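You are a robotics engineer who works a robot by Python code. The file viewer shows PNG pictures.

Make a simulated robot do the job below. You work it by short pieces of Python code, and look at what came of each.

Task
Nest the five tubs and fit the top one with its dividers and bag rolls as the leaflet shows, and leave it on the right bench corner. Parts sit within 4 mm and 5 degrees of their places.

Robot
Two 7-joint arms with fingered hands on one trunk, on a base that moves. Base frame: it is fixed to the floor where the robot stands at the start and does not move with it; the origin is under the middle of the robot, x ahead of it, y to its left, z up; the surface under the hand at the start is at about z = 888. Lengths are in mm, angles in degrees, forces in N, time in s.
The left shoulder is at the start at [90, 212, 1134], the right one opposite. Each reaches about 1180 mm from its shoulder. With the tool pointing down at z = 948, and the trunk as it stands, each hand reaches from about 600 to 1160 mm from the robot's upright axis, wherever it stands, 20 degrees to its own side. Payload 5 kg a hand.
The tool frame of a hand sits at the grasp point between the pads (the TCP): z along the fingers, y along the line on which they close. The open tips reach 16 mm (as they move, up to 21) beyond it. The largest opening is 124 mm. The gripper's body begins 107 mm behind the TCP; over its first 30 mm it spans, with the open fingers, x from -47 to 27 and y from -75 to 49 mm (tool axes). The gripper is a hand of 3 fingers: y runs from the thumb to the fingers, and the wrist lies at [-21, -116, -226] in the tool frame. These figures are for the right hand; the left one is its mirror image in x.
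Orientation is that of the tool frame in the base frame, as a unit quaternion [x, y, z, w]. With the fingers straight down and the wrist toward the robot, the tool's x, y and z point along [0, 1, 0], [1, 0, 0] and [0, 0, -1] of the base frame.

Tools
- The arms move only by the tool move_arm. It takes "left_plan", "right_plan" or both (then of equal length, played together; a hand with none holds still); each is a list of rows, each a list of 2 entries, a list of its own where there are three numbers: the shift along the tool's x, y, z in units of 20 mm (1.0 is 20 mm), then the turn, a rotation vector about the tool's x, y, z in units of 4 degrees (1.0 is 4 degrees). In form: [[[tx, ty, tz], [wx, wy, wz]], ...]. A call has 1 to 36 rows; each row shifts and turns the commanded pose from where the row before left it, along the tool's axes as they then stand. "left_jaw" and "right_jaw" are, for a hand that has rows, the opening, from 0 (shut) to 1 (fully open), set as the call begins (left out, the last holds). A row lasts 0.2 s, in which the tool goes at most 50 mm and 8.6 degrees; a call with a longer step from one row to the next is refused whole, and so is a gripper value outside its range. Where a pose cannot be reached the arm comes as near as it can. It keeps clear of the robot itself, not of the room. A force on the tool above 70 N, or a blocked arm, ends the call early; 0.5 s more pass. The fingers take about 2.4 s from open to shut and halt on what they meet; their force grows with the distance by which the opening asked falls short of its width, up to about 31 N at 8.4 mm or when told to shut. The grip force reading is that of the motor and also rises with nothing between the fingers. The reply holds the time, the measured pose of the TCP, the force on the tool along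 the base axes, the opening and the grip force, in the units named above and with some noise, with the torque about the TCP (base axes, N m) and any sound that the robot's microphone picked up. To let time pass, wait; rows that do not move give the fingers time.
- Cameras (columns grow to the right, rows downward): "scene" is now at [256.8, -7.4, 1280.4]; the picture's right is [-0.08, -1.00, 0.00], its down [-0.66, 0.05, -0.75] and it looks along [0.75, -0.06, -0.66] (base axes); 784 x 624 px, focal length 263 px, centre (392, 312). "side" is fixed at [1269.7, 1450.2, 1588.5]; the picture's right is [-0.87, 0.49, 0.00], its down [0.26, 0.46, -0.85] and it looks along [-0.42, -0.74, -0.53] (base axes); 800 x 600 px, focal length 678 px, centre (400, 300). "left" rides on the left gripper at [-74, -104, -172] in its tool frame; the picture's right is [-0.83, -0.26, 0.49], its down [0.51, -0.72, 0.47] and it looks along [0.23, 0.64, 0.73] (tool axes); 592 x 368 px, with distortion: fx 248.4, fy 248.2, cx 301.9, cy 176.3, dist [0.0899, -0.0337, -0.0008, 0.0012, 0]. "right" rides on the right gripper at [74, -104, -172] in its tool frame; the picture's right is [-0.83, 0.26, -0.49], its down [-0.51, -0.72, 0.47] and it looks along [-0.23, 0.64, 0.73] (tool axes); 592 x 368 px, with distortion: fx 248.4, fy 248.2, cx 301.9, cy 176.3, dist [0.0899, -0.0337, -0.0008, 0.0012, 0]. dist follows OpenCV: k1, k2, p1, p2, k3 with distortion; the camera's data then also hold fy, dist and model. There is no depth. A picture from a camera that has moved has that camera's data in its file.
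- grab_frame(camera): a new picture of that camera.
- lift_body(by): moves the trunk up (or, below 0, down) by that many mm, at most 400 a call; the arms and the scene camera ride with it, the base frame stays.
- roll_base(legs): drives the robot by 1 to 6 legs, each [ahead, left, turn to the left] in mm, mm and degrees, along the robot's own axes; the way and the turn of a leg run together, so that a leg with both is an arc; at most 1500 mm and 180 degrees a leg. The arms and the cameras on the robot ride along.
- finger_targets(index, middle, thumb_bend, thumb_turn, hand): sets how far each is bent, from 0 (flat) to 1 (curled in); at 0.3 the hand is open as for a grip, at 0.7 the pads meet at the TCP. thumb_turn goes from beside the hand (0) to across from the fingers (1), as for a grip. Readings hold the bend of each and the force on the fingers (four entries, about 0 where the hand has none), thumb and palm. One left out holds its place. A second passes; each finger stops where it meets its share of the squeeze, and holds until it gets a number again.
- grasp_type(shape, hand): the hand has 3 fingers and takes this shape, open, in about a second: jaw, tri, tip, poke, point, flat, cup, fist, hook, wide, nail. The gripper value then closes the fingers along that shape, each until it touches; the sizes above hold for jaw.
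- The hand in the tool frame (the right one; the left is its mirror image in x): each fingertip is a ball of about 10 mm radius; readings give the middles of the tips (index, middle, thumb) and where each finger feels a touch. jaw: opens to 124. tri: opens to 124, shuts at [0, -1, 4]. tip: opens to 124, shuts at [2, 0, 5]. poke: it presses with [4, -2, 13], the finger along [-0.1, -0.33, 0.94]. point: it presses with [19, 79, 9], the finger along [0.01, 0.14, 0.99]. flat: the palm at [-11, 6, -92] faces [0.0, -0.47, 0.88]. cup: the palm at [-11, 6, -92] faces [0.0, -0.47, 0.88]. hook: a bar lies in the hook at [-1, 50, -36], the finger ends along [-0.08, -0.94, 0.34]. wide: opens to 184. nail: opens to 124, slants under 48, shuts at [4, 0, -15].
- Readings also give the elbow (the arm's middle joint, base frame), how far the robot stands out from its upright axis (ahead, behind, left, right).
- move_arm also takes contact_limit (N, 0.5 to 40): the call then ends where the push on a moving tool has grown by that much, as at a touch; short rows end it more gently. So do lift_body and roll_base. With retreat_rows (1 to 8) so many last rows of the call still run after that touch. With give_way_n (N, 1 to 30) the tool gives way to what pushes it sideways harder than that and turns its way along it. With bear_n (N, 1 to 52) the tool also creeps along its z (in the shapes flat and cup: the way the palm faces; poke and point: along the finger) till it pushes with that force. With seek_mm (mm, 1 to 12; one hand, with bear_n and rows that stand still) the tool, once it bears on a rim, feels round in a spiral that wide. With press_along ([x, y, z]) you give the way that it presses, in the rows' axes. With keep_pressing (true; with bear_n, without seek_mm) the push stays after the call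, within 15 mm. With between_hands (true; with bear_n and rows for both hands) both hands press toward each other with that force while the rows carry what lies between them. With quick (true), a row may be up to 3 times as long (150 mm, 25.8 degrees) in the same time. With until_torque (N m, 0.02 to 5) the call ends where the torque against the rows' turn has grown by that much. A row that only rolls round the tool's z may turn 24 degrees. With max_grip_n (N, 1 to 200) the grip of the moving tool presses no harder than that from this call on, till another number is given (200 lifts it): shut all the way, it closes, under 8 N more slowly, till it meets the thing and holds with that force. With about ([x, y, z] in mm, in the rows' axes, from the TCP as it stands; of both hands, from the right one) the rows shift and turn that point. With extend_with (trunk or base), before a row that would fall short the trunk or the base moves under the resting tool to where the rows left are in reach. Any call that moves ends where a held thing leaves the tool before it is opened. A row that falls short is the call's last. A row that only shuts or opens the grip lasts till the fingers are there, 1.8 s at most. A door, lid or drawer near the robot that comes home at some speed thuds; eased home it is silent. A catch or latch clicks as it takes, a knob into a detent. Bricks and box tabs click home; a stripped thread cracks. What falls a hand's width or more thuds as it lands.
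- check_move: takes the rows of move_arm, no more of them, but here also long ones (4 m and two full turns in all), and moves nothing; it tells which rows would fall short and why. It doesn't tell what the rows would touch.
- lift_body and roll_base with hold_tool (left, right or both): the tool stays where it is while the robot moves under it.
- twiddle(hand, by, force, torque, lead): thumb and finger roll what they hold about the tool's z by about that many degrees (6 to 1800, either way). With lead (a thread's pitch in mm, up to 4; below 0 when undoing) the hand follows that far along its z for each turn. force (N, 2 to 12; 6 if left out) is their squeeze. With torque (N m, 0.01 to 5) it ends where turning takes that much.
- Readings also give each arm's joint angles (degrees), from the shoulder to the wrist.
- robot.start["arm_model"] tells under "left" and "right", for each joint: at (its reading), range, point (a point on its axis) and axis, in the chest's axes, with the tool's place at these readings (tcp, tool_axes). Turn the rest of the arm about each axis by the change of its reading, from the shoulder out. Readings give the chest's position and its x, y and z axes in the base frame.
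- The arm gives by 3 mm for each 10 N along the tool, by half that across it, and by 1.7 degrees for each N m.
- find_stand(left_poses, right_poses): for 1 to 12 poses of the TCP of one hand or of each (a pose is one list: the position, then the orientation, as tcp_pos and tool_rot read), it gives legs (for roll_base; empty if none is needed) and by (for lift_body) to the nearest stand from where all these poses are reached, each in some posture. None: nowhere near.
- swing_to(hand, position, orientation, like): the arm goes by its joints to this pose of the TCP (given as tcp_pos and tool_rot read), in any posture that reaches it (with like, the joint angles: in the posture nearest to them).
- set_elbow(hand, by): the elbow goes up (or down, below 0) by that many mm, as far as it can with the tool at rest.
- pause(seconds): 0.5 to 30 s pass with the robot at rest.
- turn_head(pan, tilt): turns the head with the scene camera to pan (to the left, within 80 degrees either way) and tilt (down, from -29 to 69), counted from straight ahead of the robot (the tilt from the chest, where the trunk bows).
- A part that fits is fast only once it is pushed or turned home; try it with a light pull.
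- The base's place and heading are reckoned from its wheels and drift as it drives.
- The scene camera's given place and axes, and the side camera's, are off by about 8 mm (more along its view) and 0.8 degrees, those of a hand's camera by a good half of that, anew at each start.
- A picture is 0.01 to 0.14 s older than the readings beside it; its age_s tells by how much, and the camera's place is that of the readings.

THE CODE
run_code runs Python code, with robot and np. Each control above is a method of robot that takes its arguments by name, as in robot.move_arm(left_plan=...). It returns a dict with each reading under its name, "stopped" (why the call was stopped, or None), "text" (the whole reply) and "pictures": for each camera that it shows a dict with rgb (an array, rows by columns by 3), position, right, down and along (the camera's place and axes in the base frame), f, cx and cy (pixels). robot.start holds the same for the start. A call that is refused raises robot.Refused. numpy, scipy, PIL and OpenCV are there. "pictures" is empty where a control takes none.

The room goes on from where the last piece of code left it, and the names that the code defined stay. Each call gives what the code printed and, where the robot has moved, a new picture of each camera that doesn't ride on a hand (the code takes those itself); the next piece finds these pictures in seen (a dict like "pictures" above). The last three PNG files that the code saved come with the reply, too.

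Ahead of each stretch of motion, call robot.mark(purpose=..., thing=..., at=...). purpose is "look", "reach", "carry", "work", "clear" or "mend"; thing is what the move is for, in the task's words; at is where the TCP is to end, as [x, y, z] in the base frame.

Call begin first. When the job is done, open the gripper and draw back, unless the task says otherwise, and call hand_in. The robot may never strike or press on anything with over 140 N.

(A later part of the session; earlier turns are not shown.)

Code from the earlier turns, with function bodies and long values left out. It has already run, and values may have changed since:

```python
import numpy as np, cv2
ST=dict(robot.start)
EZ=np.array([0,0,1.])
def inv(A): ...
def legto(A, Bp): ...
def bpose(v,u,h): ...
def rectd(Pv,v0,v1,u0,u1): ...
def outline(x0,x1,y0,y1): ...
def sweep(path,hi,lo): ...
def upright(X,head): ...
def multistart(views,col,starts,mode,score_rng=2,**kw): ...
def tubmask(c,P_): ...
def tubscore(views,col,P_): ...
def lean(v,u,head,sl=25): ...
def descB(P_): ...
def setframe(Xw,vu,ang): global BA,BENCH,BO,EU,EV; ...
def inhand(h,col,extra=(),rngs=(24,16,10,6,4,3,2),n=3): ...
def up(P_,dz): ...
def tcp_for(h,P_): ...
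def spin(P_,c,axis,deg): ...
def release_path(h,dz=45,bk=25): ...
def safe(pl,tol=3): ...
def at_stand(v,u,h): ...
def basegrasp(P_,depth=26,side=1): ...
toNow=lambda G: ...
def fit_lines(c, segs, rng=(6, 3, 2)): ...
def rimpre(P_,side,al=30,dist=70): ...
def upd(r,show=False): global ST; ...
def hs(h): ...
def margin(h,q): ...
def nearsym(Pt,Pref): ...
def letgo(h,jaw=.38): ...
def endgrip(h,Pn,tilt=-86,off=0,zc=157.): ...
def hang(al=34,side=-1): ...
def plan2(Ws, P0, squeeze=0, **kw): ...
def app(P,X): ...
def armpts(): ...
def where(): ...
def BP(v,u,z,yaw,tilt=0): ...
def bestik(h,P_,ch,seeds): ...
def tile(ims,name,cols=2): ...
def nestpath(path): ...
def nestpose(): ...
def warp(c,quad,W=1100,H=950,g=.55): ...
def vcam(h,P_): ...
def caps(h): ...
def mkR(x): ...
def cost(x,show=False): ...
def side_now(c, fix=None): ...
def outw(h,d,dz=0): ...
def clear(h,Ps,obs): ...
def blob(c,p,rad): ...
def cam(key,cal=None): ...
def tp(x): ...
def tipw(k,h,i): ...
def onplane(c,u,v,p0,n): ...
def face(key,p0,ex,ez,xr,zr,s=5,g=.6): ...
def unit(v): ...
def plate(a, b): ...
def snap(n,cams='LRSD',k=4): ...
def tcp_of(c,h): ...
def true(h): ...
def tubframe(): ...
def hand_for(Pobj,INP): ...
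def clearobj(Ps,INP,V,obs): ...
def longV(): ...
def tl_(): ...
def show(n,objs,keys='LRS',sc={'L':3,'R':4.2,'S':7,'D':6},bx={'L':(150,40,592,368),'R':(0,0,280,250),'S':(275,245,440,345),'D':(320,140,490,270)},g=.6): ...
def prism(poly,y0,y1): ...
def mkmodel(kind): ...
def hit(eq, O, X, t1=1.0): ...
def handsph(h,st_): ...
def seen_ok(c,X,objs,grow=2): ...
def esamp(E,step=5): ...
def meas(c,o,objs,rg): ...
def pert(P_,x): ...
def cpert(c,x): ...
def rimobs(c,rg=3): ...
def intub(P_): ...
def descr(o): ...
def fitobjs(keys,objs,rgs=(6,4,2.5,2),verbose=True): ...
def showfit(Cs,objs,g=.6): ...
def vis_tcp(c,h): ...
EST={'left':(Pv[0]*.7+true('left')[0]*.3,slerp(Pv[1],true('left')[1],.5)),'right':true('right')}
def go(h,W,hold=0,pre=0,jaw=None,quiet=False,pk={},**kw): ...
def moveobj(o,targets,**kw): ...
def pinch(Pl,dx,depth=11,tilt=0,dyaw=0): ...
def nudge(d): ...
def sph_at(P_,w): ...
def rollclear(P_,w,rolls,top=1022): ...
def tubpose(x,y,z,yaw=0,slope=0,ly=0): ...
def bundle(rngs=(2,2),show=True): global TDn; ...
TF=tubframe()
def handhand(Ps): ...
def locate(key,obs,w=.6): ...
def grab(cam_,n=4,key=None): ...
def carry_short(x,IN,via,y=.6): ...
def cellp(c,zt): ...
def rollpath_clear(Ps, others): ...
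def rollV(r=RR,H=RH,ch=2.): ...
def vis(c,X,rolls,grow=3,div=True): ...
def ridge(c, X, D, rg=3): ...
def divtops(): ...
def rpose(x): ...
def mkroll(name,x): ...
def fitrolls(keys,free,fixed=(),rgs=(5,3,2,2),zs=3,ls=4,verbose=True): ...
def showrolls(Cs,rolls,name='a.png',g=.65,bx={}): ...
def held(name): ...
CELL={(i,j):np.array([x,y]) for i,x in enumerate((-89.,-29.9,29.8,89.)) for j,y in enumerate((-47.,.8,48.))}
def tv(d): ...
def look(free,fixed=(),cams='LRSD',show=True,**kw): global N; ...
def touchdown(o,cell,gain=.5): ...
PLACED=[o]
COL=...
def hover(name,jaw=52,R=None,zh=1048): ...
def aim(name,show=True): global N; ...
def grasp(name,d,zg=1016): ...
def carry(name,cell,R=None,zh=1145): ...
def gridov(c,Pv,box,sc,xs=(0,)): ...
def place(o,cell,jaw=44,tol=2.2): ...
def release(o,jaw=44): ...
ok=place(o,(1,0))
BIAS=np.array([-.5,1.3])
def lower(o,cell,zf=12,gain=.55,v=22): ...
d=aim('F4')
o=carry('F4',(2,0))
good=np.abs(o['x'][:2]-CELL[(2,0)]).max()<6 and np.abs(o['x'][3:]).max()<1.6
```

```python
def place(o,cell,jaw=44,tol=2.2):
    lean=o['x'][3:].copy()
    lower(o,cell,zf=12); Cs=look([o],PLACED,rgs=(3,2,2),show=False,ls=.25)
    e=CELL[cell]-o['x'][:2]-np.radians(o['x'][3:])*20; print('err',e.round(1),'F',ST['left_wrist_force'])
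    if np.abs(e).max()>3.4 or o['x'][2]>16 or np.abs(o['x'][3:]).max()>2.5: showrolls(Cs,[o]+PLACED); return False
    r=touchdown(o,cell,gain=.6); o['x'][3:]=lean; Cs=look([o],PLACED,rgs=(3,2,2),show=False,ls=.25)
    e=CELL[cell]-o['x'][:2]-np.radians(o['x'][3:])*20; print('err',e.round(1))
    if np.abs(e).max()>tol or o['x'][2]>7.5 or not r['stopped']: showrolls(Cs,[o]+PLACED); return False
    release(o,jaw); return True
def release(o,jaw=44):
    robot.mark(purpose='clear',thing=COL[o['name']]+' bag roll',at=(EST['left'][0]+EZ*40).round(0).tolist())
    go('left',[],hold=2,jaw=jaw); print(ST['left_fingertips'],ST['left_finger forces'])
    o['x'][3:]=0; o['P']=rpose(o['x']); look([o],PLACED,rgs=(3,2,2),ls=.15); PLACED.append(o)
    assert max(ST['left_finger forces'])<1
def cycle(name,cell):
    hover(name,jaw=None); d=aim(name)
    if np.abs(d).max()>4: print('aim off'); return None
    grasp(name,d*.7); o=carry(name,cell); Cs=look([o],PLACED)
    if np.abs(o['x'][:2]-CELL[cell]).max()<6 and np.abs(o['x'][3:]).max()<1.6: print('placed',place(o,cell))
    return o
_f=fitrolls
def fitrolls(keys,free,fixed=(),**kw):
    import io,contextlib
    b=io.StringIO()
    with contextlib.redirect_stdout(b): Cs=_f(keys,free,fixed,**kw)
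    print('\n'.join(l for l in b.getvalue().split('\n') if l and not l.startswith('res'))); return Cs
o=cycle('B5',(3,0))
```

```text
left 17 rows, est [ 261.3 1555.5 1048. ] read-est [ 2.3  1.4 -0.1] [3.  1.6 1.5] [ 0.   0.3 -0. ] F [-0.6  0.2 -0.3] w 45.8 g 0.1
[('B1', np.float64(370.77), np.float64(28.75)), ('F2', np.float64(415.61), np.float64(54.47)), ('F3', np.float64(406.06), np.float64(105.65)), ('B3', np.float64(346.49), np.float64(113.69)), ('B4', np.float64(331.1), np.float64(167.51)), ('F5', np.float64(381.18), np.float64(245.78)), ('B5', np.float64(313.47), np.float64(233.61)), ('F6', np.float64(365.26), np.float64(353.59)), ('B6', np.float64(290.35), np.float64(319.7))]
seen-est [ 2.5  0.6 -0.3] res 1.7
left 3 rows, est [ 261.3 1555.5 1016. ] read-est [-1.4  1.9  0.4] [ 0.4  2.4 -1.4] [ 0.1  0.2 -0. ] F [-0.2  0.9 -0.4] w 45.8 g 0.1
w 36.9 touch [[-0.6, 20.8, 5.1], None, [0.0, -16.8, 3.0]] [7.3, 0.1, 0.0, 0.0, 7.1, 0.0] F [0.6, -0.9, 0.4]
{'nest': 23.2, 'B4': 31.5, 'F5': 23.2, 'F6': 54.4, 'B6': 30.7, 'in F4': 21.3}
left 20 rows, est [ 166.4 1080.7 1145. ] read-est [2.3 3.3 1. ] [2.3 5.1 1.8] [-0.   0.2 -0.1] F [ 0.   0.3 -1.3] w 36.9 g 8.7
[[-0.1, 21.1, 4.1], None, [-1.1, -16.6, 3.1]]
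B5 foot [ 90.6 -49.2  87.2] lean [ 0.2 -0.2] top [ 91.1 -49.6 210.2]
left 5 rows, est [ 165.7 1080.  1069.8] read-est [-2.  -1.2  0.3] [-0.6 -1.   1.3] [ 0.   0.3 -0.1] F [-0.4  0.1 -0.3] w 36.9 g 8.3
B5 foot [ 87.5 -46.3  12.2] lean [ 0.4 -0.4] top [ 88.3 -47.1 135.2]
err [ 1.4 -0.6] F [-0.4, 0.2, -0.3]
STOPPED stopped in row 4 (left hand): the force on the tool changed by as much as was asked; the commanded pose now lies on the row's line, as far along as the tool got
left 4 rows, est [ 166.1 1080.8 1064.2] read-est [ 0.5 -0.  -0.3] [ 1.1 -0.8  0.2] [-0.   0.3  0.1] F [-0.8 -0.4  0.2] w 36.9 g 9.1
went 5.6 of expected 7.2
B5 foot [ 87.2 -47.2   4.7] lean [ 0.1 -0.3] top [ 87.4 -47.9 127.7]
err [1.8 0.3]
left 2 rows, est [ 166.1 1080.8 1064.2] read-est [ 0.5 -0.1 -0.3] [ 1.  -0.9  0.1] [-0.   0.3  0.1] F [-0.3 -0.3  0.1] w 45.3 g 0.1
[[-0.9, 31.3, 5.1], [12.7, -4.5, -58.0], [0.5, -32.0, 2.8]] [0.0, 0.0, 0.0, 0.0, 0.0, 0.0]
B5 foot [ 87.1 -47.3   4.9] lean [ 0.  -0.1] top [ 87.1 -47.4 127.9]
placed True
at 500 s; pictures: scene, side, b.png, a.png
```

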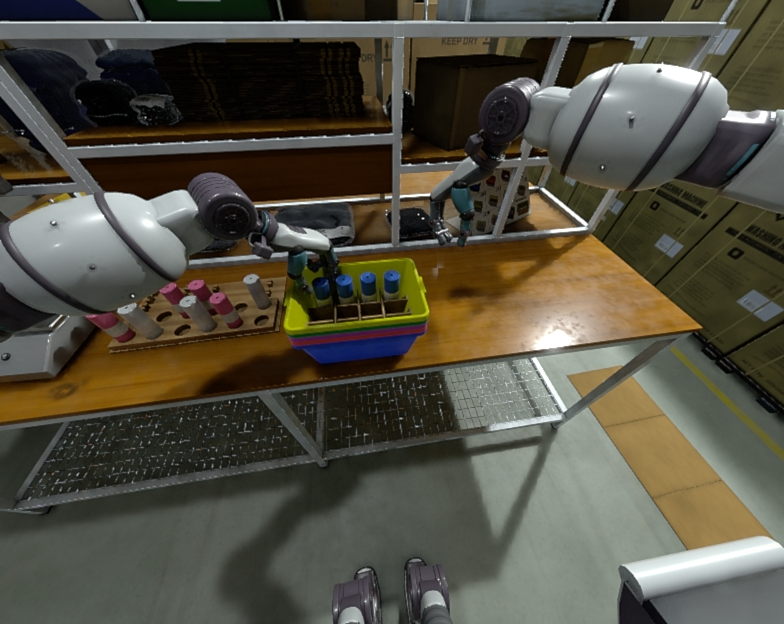

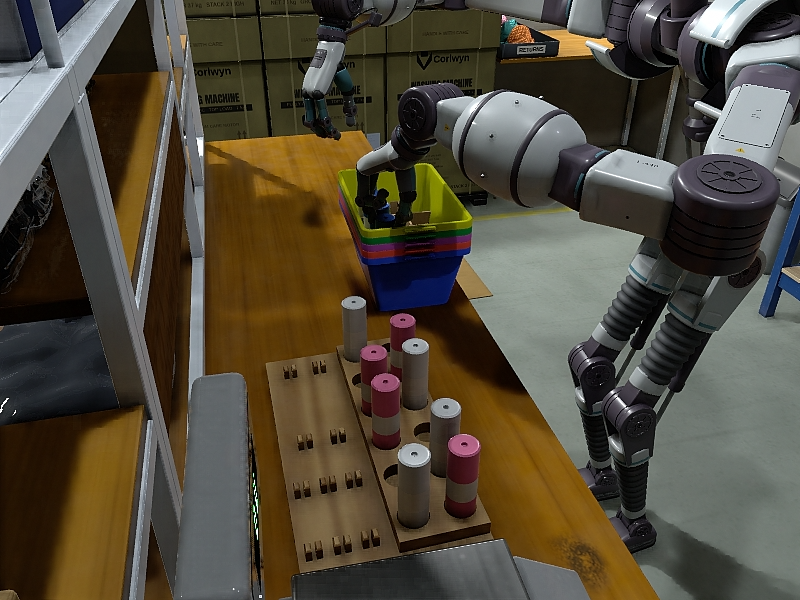

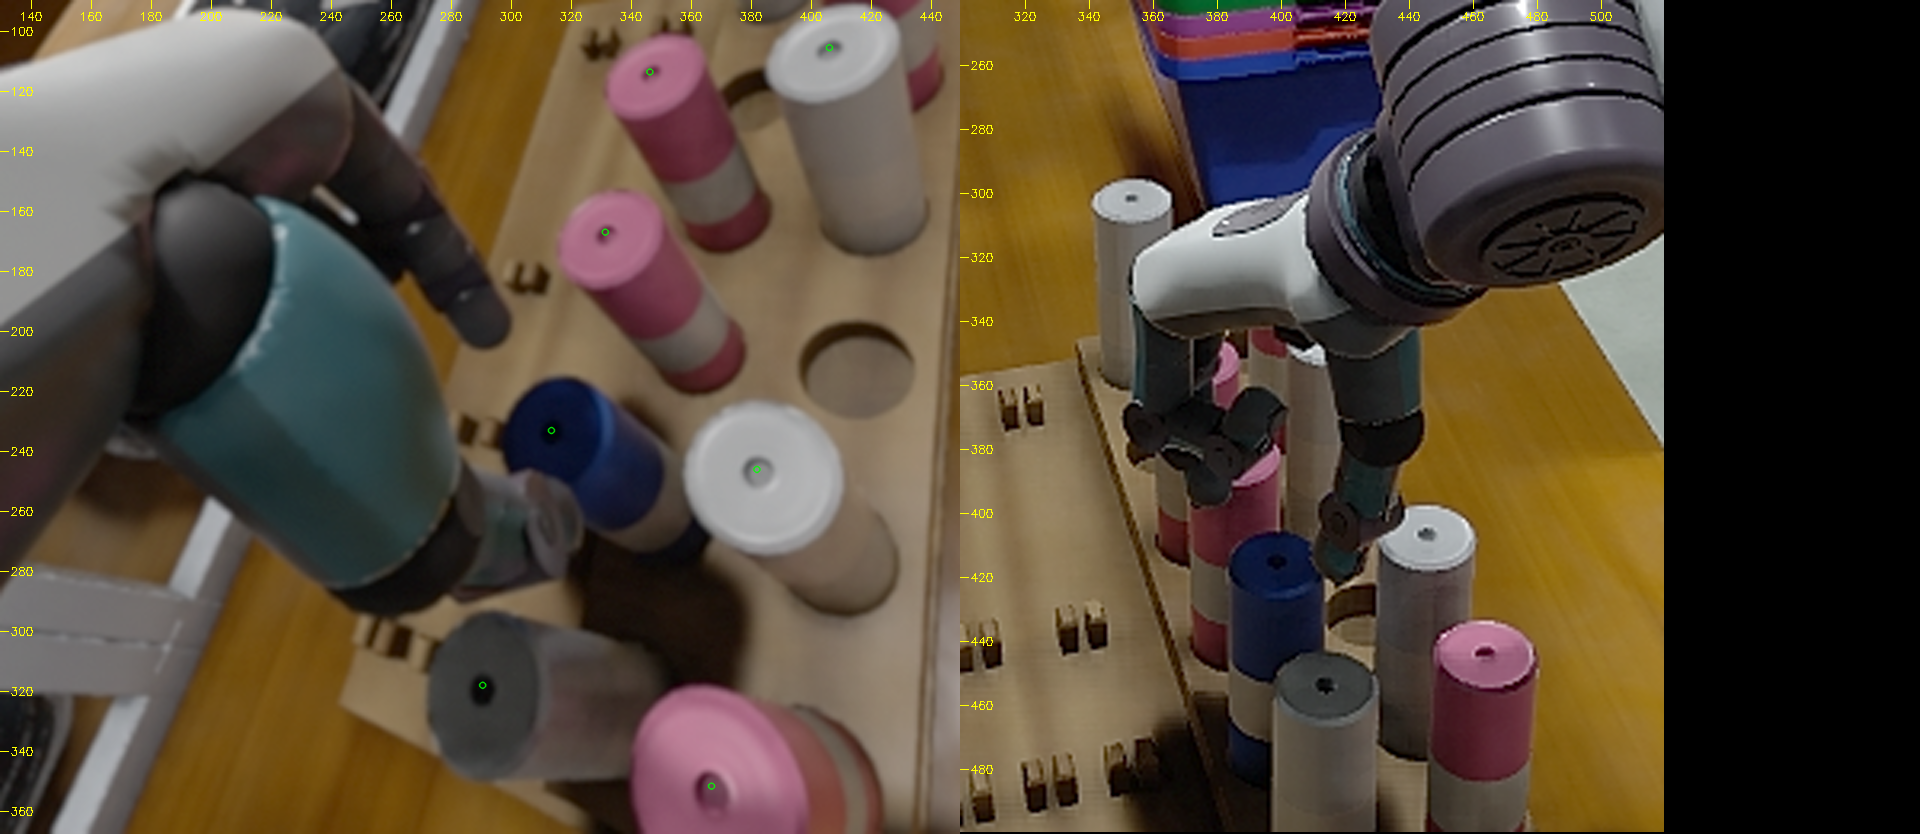

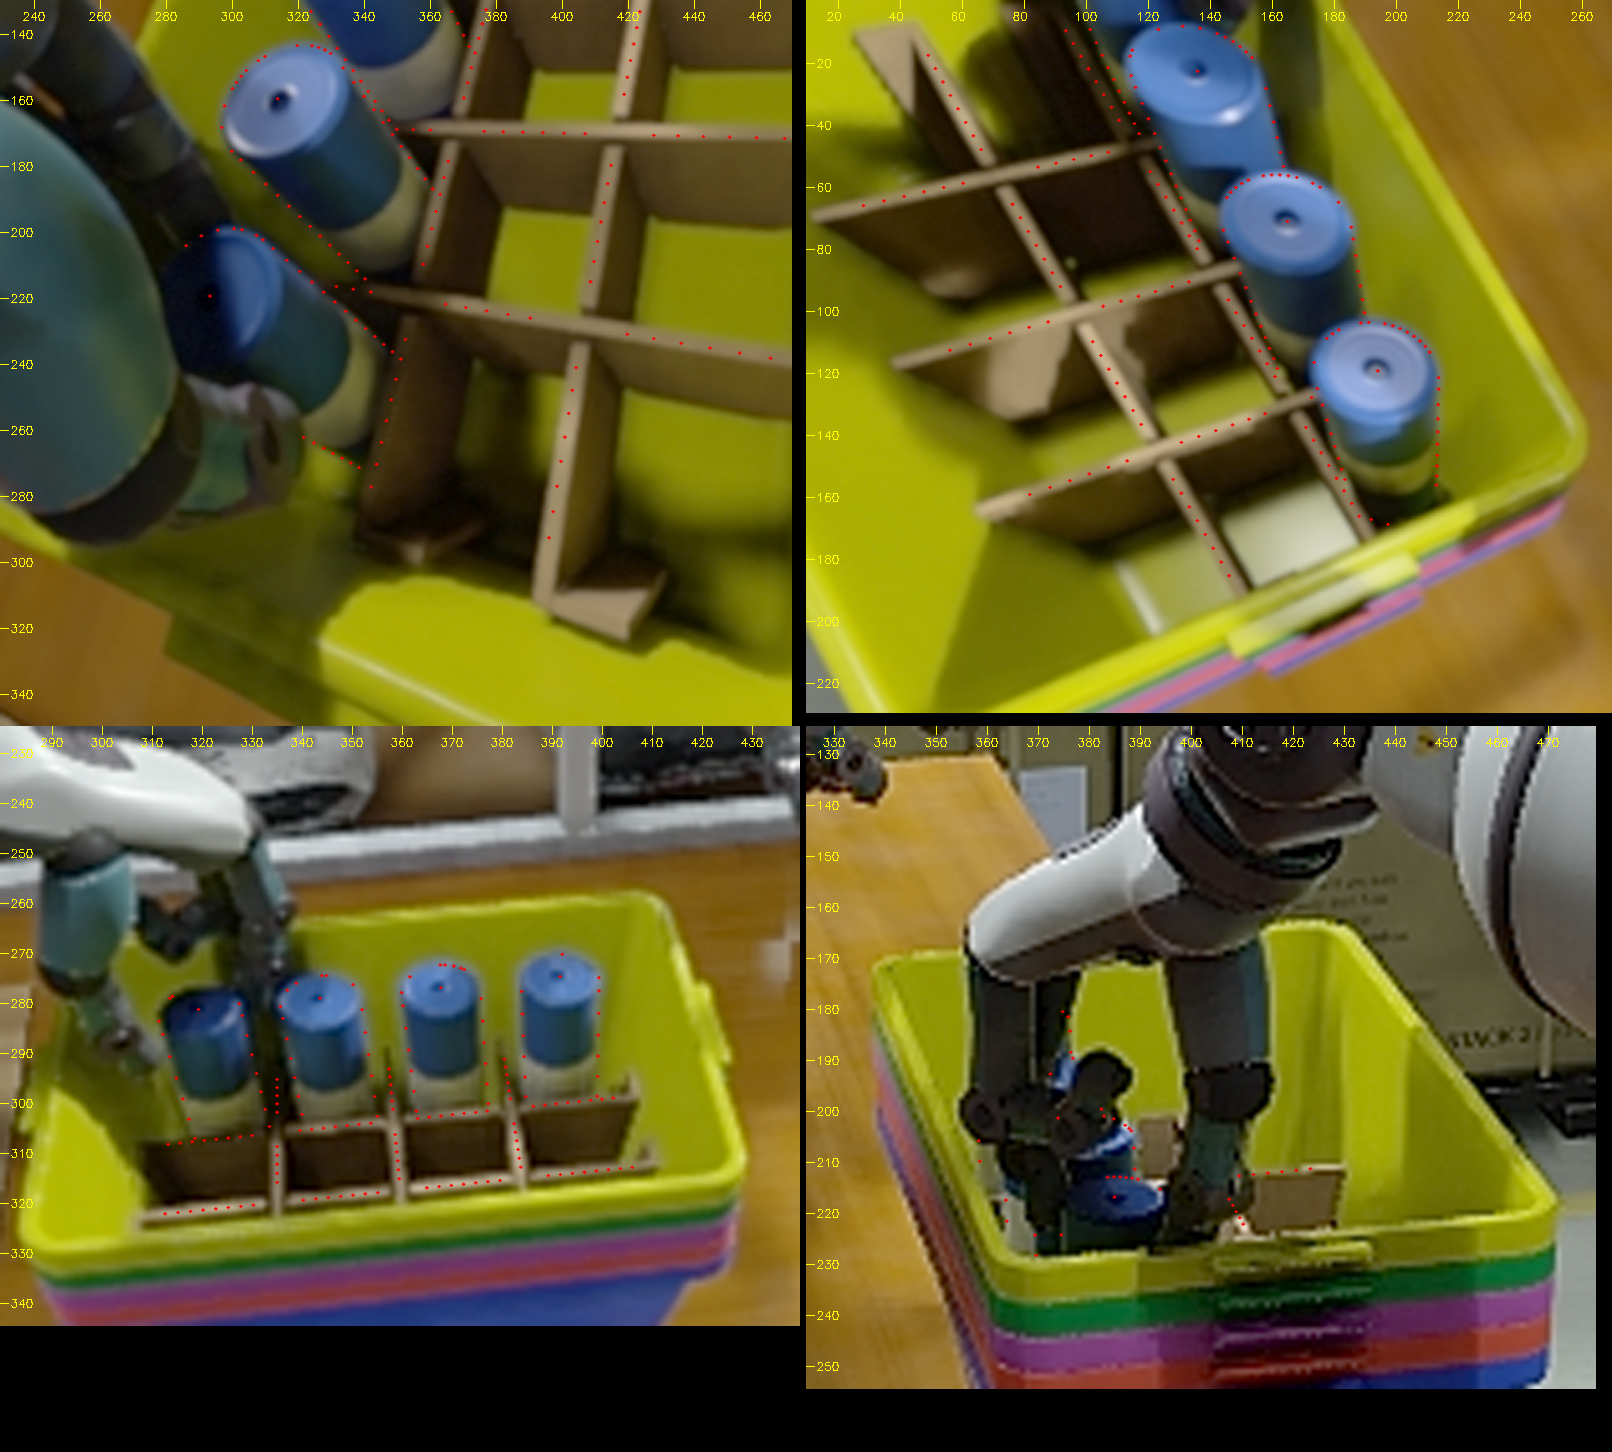

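```python
import functools
_td=touchdown
def touchdown(o,cell,gain=.8): return _td(o,cell,.8)
hover('B1',jaw=None); d=aim('B1')
if np.abs(d).max()<4:
    grasp('B1',d*.7); o=carry('B1',(0,1)); Cs=look([o],PLACED)
```

```text
left 9 rows, est [ 265.2 1275.1 1048. ] read-est [-0.6  0.3  1.4] [0.7 1.2 1.2] [-0.   0.3 -0.2] F [ 1.4 -0.3  0.3] w 45.7 g 0.1
[('B1', np.float64(308.35), np.float64(240.12)), ('F2', np.float64(363.84), np.float64(353.38))]
seen-est [-1.5 -1.9  4.5] res 4.3
at 502 s; pictures: scene, side, b.png
```

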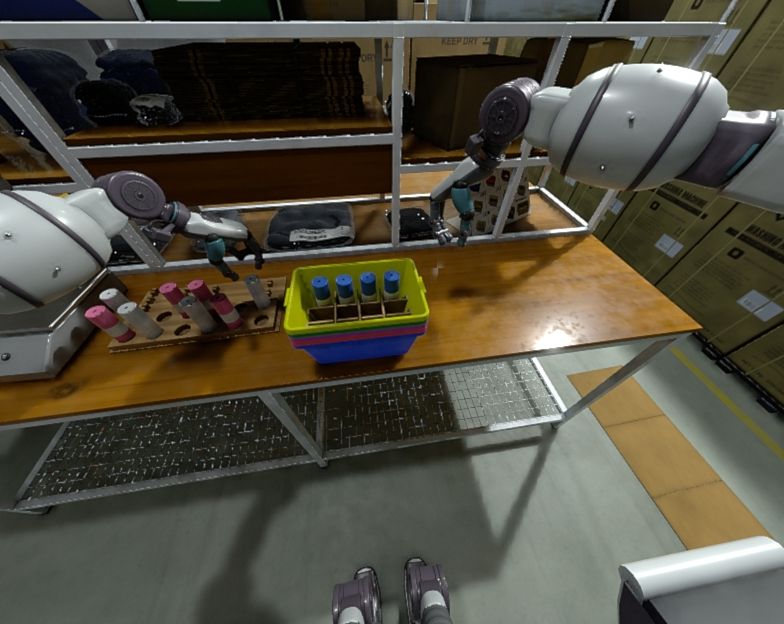

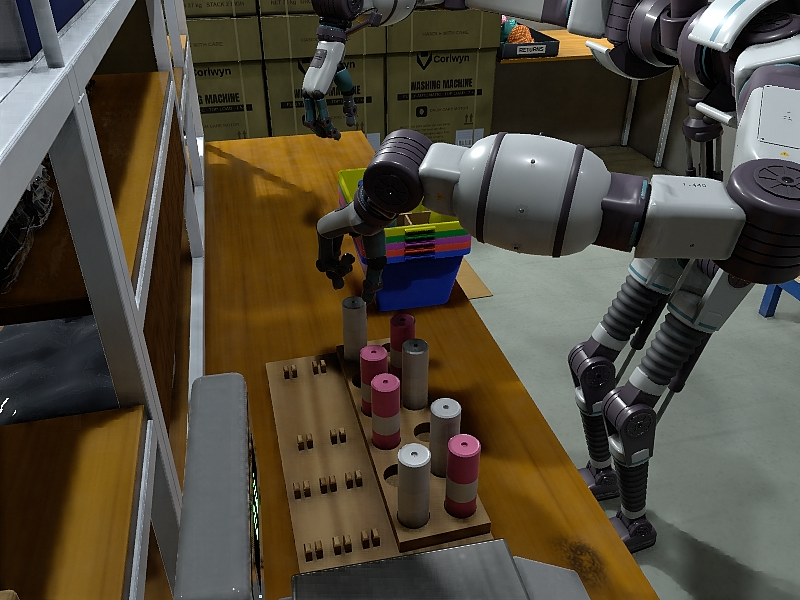

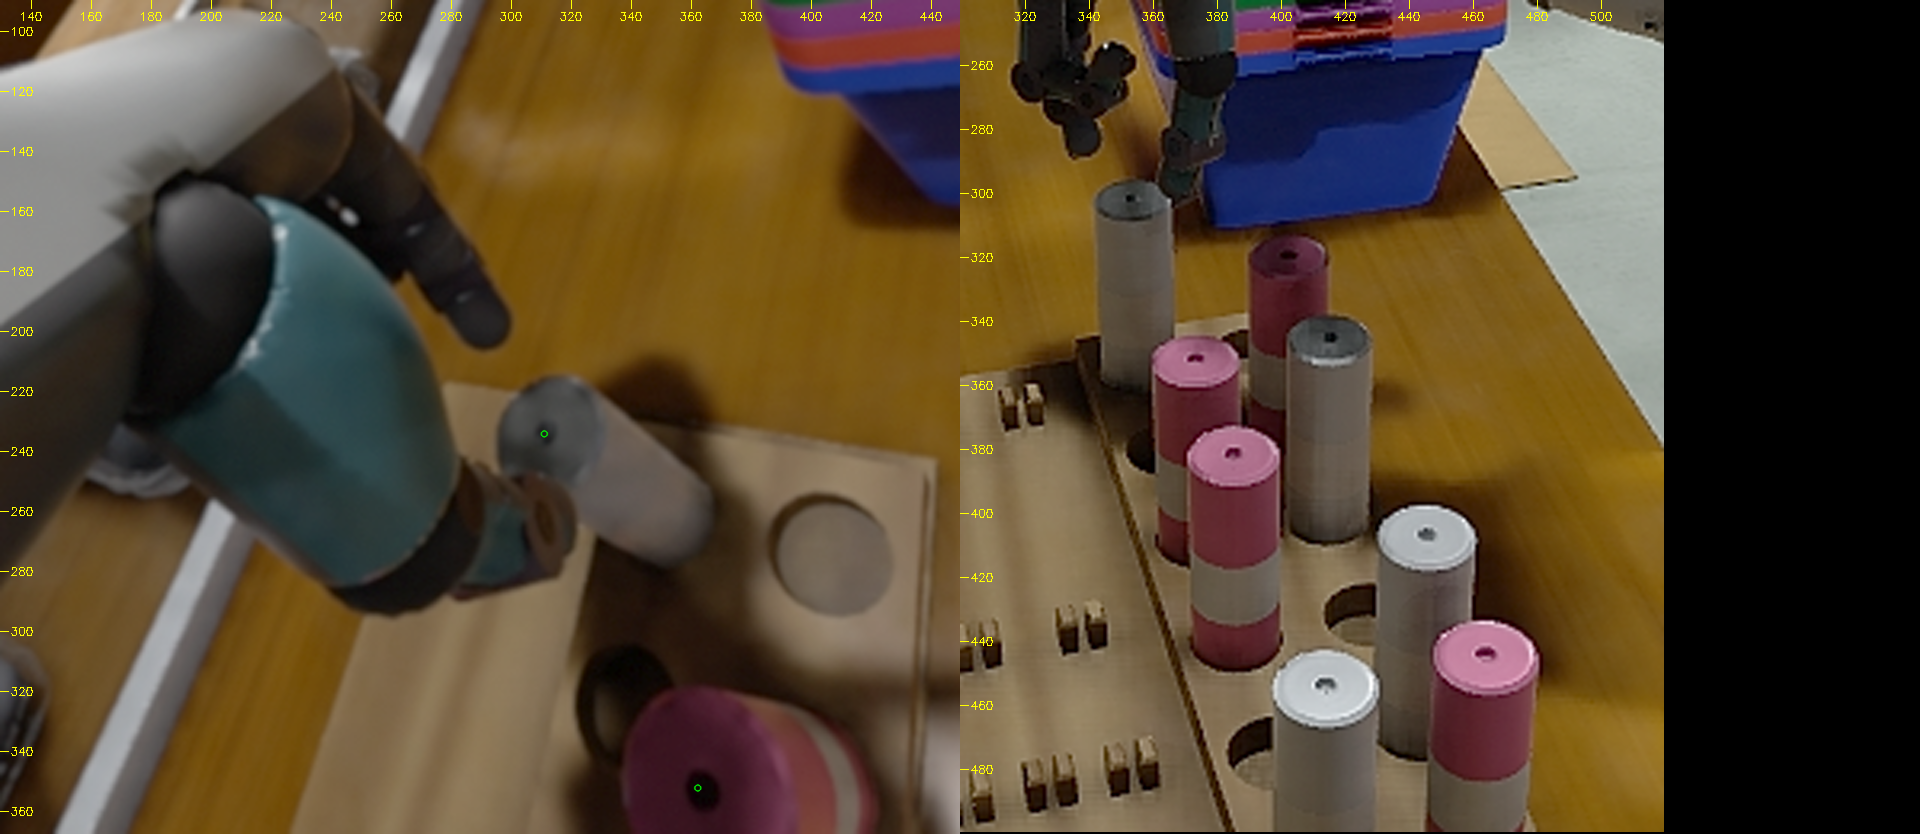

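```python
def blob(c,p,rad):
    g=np.log(c['rgb'].astype(np.float32).sum(2)+12); s=max(1.1,rad*.3)
    D=cv2.GaussianBlur(g,(0,0),s*2.2)-cv2.GaussianBlur(g,(0,0),s)
    o=np.arange(-4,4.01,.125); X,Y=np.meshgrid(p[0]+o,p[1]+o)
    if p[0]<7 or p[1]<7 or p[0]>g.shape[1]-8 or p[1]>g.shape[0]-8: return None
    from scipy.ndimage import map_coordinates
    V=map_coordinates(D,[Y,X],order=3); i,j=np.unravel_index(V.argmax(),V.shape)
    if min(i,j)==0 or max(i,j)==len(o)-1 or V.max()<.02: return None
    return np.array([X[i,j],Y[i,j]])
d=aim('B1',show=False)
```

```text
[('B1', np.float64(311.16), np.float64(234.47)), ('F2', np.float64(364.08), np.float64(353.39))]
seen-est [ 0.5 -0.   1.2] res 0.8
at 502 s; pictures: none, as the robot has not moved
```

```python
grasp('B1',d*.7); o=carry('B1',(0,1)); Cs=look([o],PLACED)
```

```text
left 3 rows, est [ 265.2 1275.1 1016. ] read-est [ 0.3  0.3 -0.8] [ 0.4  0.4 -2.1] [ 0.   0.2 -0. ] F [ 0.2 -0.7  0.3] w 45.7 g 0.0
w 37.0 touch [[-0.9, 21.0, 3.4], None, [-0.2, -18.7, 3.3]] [7.0, 0.0, 0.0, 0.0, 7.2, 0.0] F [-0.2, 0.6, 0.4]
{'nest': 31.6, 'F2': 54.6, 'in F1': 10.3}
left 18 rows, est [ 114.9  903.8 1145. ] read-est [-1.8  3.9  1.7] [-1.   2.7  1.5] [ 0.1  0.2 -0.1] F [-0.1 -0.2 -0.8] w 37.0 g 8.6
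[[-1.6, 20.2, 4.2], None, [0.0, -18.0, 3.4]]
B1 foot [-87.1   2.8  86.5] lean [-0.4 -0.3] top [-87.9   2.2 209.5]
at 509 s; pictures: scene, side, a.png
```

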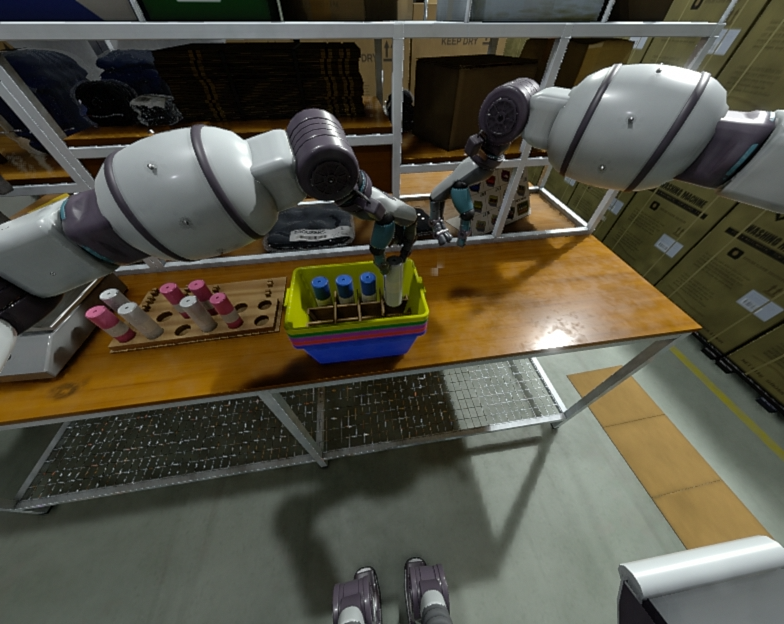

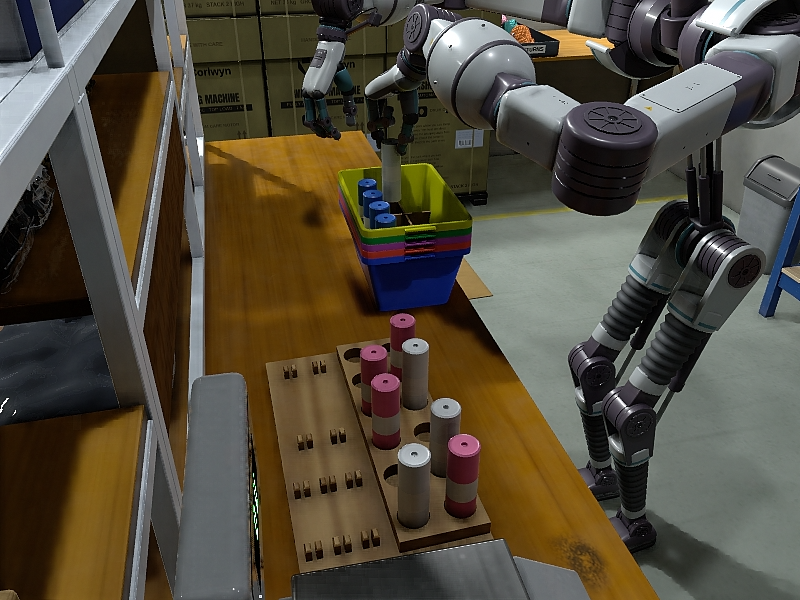

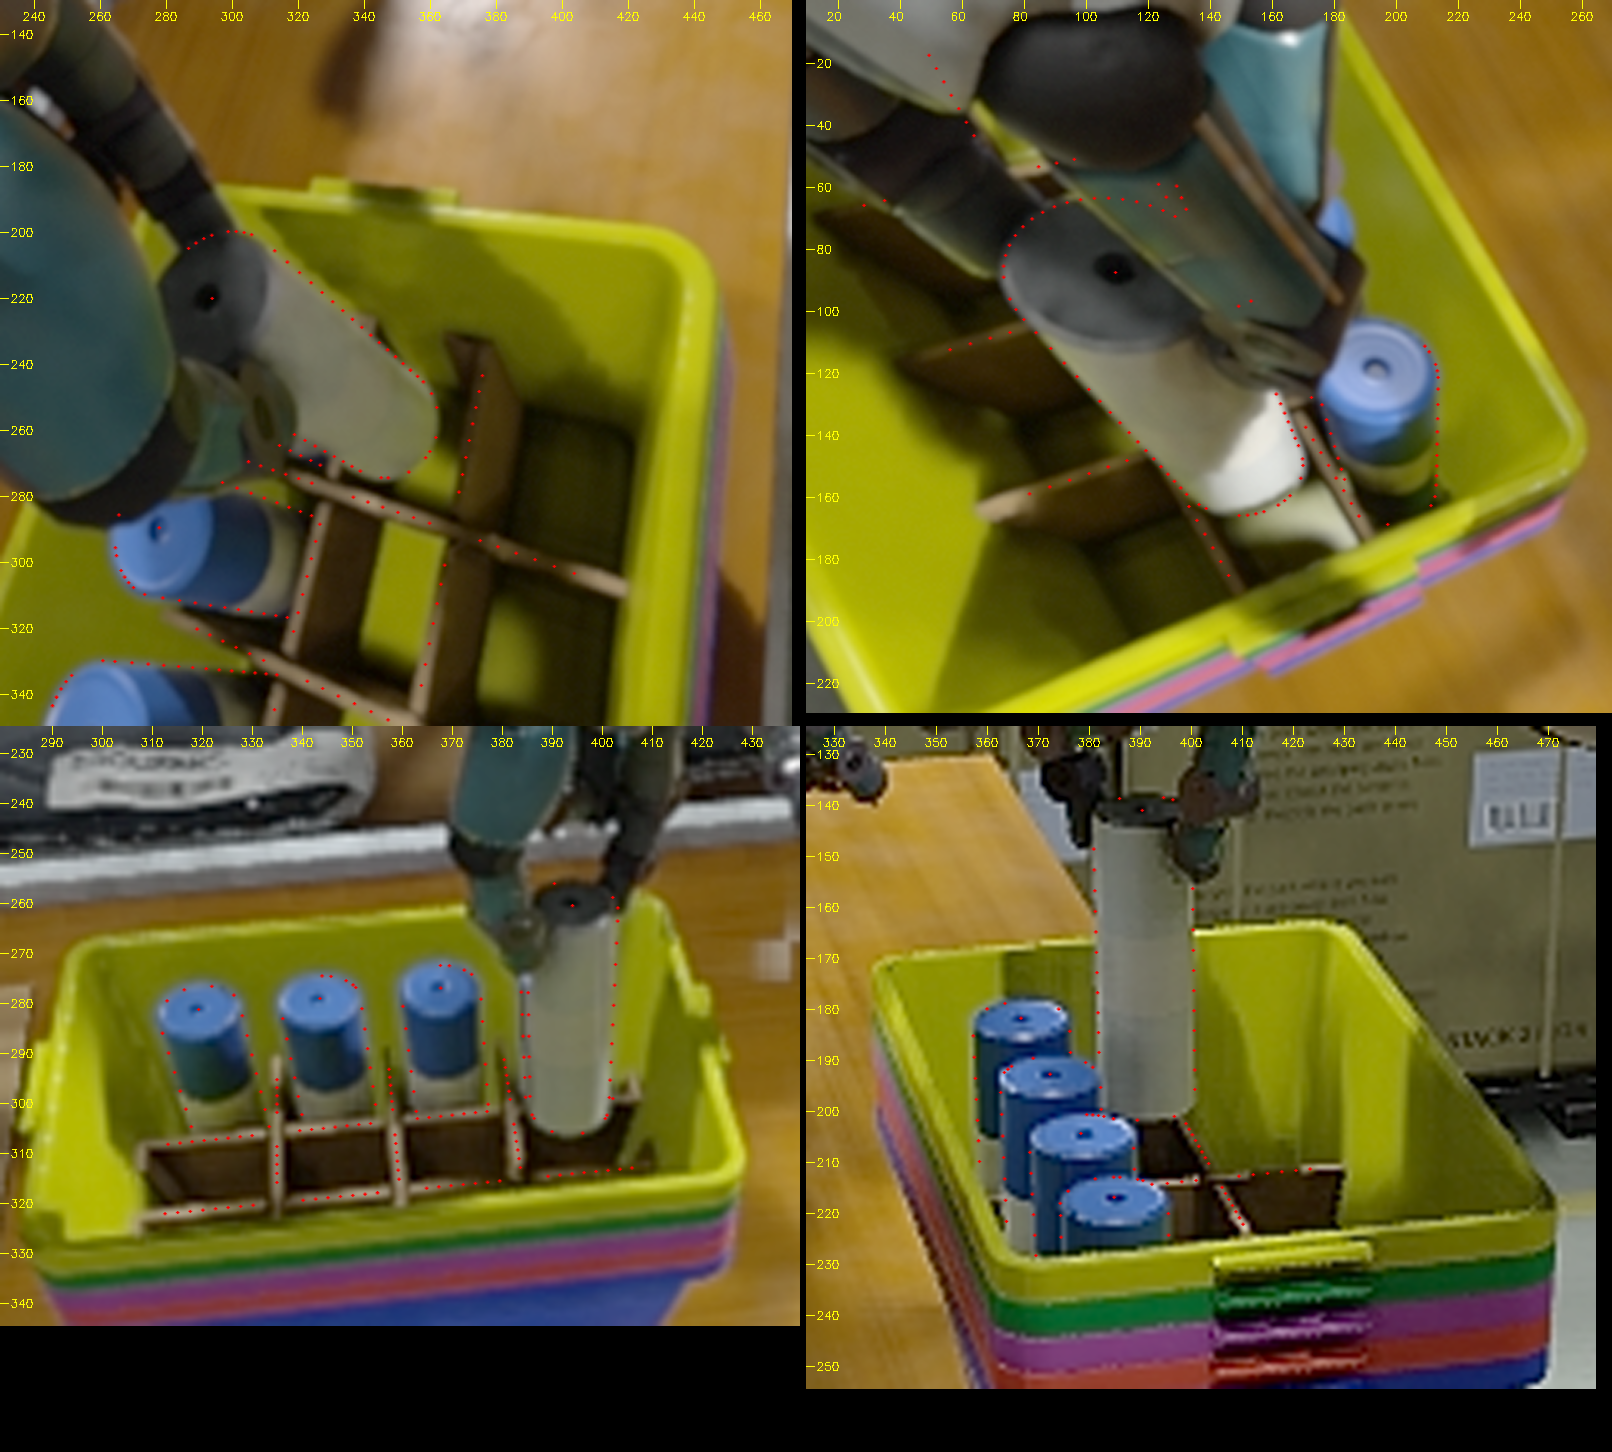

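```python
def lower(o,cell,zf=12,gain=.55,v=22):
    p,R=EST['left']; t=app(inv(TF),p[None])[0][:2]; f=o['x'][:2]+np.radians(o['x'][3:])*20
    d=CELL[cell]-(t+gain*(f-t)+(1-gain)*BIAS); dz=o['x'][2]-zf
    W=[(p+tv([*d,-max(o['x'][2]-76,4)]),R,11,5),(p+tv([*d,-(o['x'][2]-55)]),R,11,2),(p+tv([*d,-dz]),R,v)]
    go('left',W); o['x'][:2]=CELL[cell]; o['x'][2]-=dz; o['P']=rpose(o['x'])
BIAS=np.array([-.4,.9])
print(place(o,(0,1)))
```

```text
left 6 rows, est [ 116.3  902.9 1070.5] read-est [-0.7  1.2 -1.2] [-0.7  1.3 -0.5] [ 0.1  0.2 -0.1] F [ 0.4 -0.3 -1.8] w 37.0 g 9.4
B1 foot [-88.9  -0.1  12. ] lean [-0.6 -0.2] top [-90.1  -0.6 135. ]
err [0.1 1. ] F [0.3, -0.4, -1.8]
STOPPED stopped in row 4 (left hand): the force on the tool changed by as much as was asked; the commanded pose now lies on the row's line, as far along as the tool got
left 4 rows, est [ 115.5  903.  1062.6] read-est [-0.1  1.1  0.4] [ 0.3  1.6 -0.4] [ 0.1  0.2 -0. ] F [0. 0. 1.] w 37.4 g 9.3
went 7.8 of expected 7.0
B1 foot [-88.6   0.5   5.9] lean [-0.6 -0.1] top [-89.9   0.3 128.9]
err [-0.2  0.3]
left 2 rows, est [ 115.5  903.  1062.6] read-est [-0.1  1.   0.4] [ 0.2  1.5 -0.4] [ 0.1  0.2 -0. ] F [ 0.1 -0.8 -0.3] w 41.6 g 0.0
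[[-0.7, 31.2, 4.8], [12.3, -4.0, -59.2], [0.1, -32.9, 2.4]] [0.0, 0.0, 0.0, 0.0, 0.0, 0.1]
B1 foot [-89.    0.5   5.5] lean [-0.1  0. ] top [-89.1   0.6 128.5]
True
at 514 s; pictures: scene, side, a.png
```

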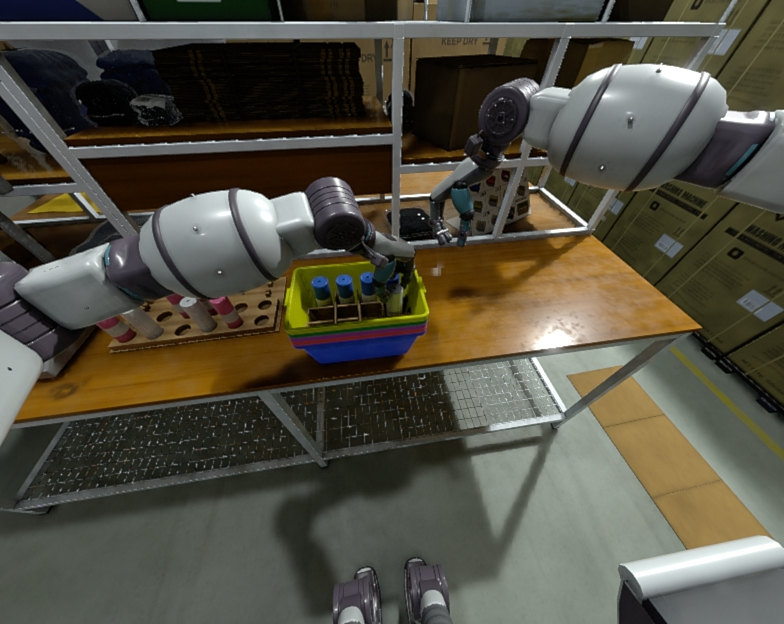

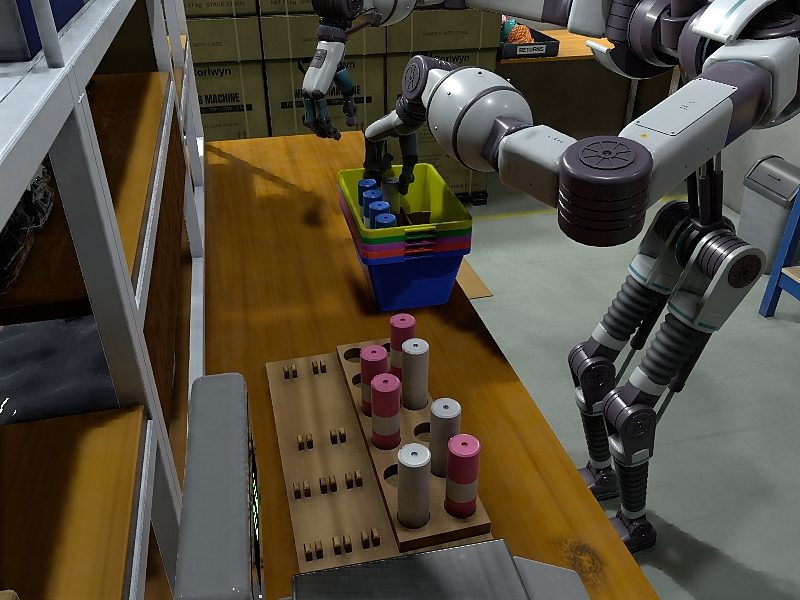

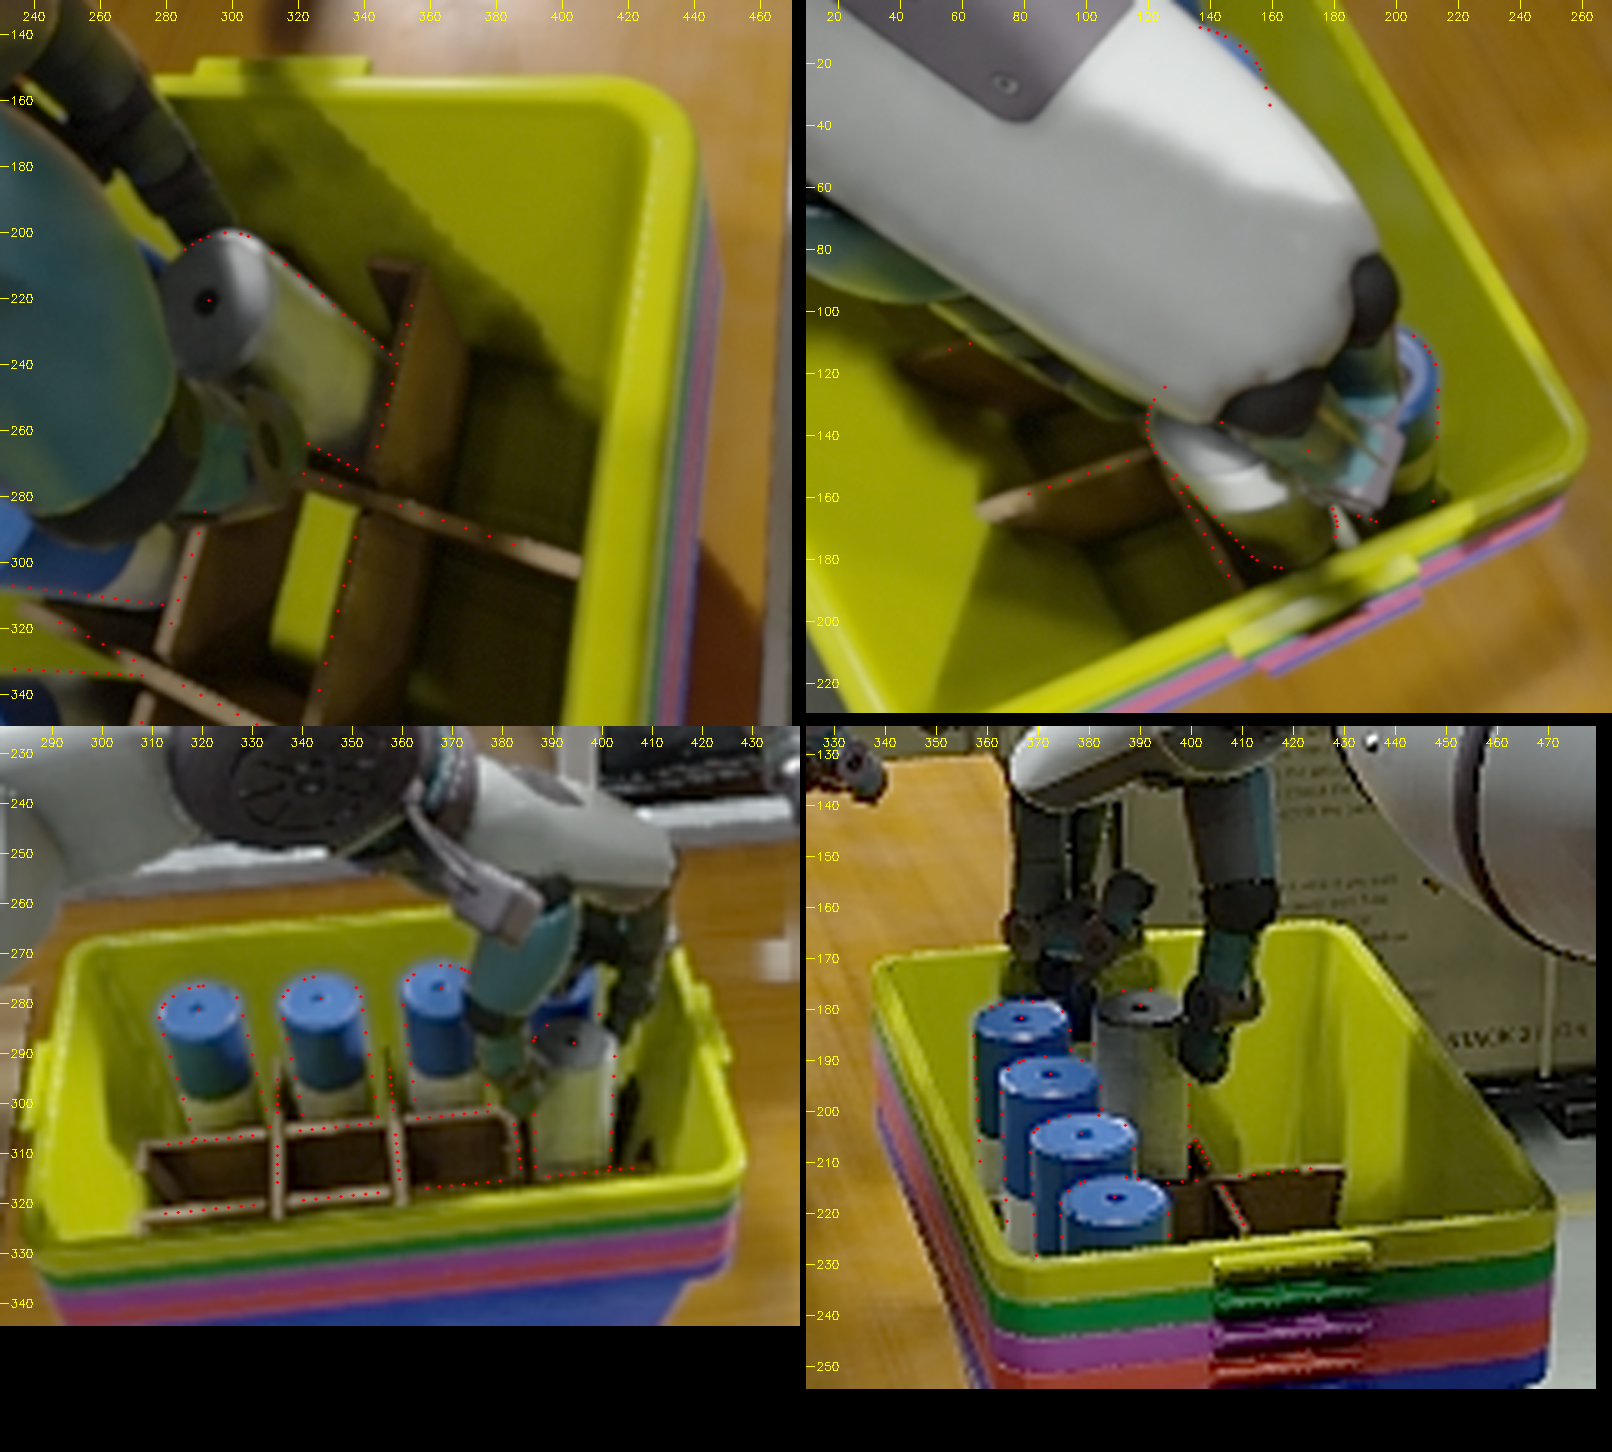

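```python
o=cycle('F3',(1,1))
```

```text
left 16 rows, est [ 200.8 1414.5 1048. ] read-est [-2.1  1.7 -0.2] [-1.9  1.8 -0.1] [0.  0.2 0.1] F [ 0.5 -0.5 -0.3] w 43.9 g 0.0
[('F2', np.float64(326.53), np.float64(166.86)), ('F3', np.float64(308.8), np.float64(231.82)), ('B4', np.float64(232.5), np.float64(294.77))]
seen-est [-2.   0.9 -0.9] res 0.7
left 3 rows, est [ 200.8 1414.5 1016. ] read-est [-0.6  2.2  0.5] [-1.4  2.   0.2] [-0.   0.3  0. ] F [ 0.5  0.  -0.2] w 43.9 g 0.1
w 30.7 touch [[-1.3, 18.7, 5.9], None, [-1.3, -19.7, 4.2]] [9.3, 0.0, 0.1, 0.0, 9.4, 0.0] F [0.3, -0.5, -0.4]
{'nest': 32.9, 'F2': 31.0, 'B3': 23.8, 'B4': 54.8, 'in B2': 9.9, 'in B1': 20.4}
left 19 rows, est [ 116.1  962.9 1145. ] read-est [-0.1 -0.6 -0.1] [ 0.3 -0.4  0.1] [-0.   0.3 -0.1] F [-0.6 -1.1 -0.8] w 30.7 g 8.8
[[-0.7, 19.0, 4.9], None, [-0.6, -19.6, 4.4]]
F3 foot [-31.3  -0.2  84.4] lean [1.2 0.7] top [-28.7   1.3 207.3]
left 6 rows, est [ 116.1  963.6 1072.6] read-est [-0.8  1.4  2. ] [1.1 1.2 1.9] [ 0.   0.2 -0. ] F [ 0.2  0.  -1.2] w 30.7 g 8.7
F3 foot [-29.4  -1.2  13.9] lean [1.1 0.6] top [-27.1   0.2 136.9]
err [-0.8  1.8] F [0.2, 0.0, -1.2]
STOPPED stopped in row 5 (left hand): the force on the tool changed by as much as was asked; the commanded pose now lies on the row's line, as far along as the tool got
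left 5 rows, est [ 114.7  962.9 1065.1] read-est [ 0.5 -0.1  0.6] [ 0.3 -0.1 -0.5] [ 0.1  0.3 -0.1] F [0.7 1.1 0.9] w 30.6 g 8.6
went 7.5 of expected 8.9
F3 foot [-30.1   0.4   4.6] lean [1.  0.6] top [-28.    1.6 127.6]
err [-0.1  0.2]
left 2 rows, est [ 114.7  962.9 1065.1] read-est [-0.2 -0.7  0.3] [-0.3  0.2 -0.4] [-0.1  0.3 -0. ] F [-0.1 -0.6  0.9] w 41.8 g 0.1
[[-0.6, 31.3, 5.1], [13.6, -5.1, -57.3], [-0.1, -32.7, 3.9]] [0.0, 0.1, 0.0, 0.1, 0.0, 0.1]
F3 foot [-30.6   0.6   4.7] lean [ 0. -0.] top [-30.6   0.5 127.7]
placed True
at 531 s; pictures: scene, side, b.png, a.png
```

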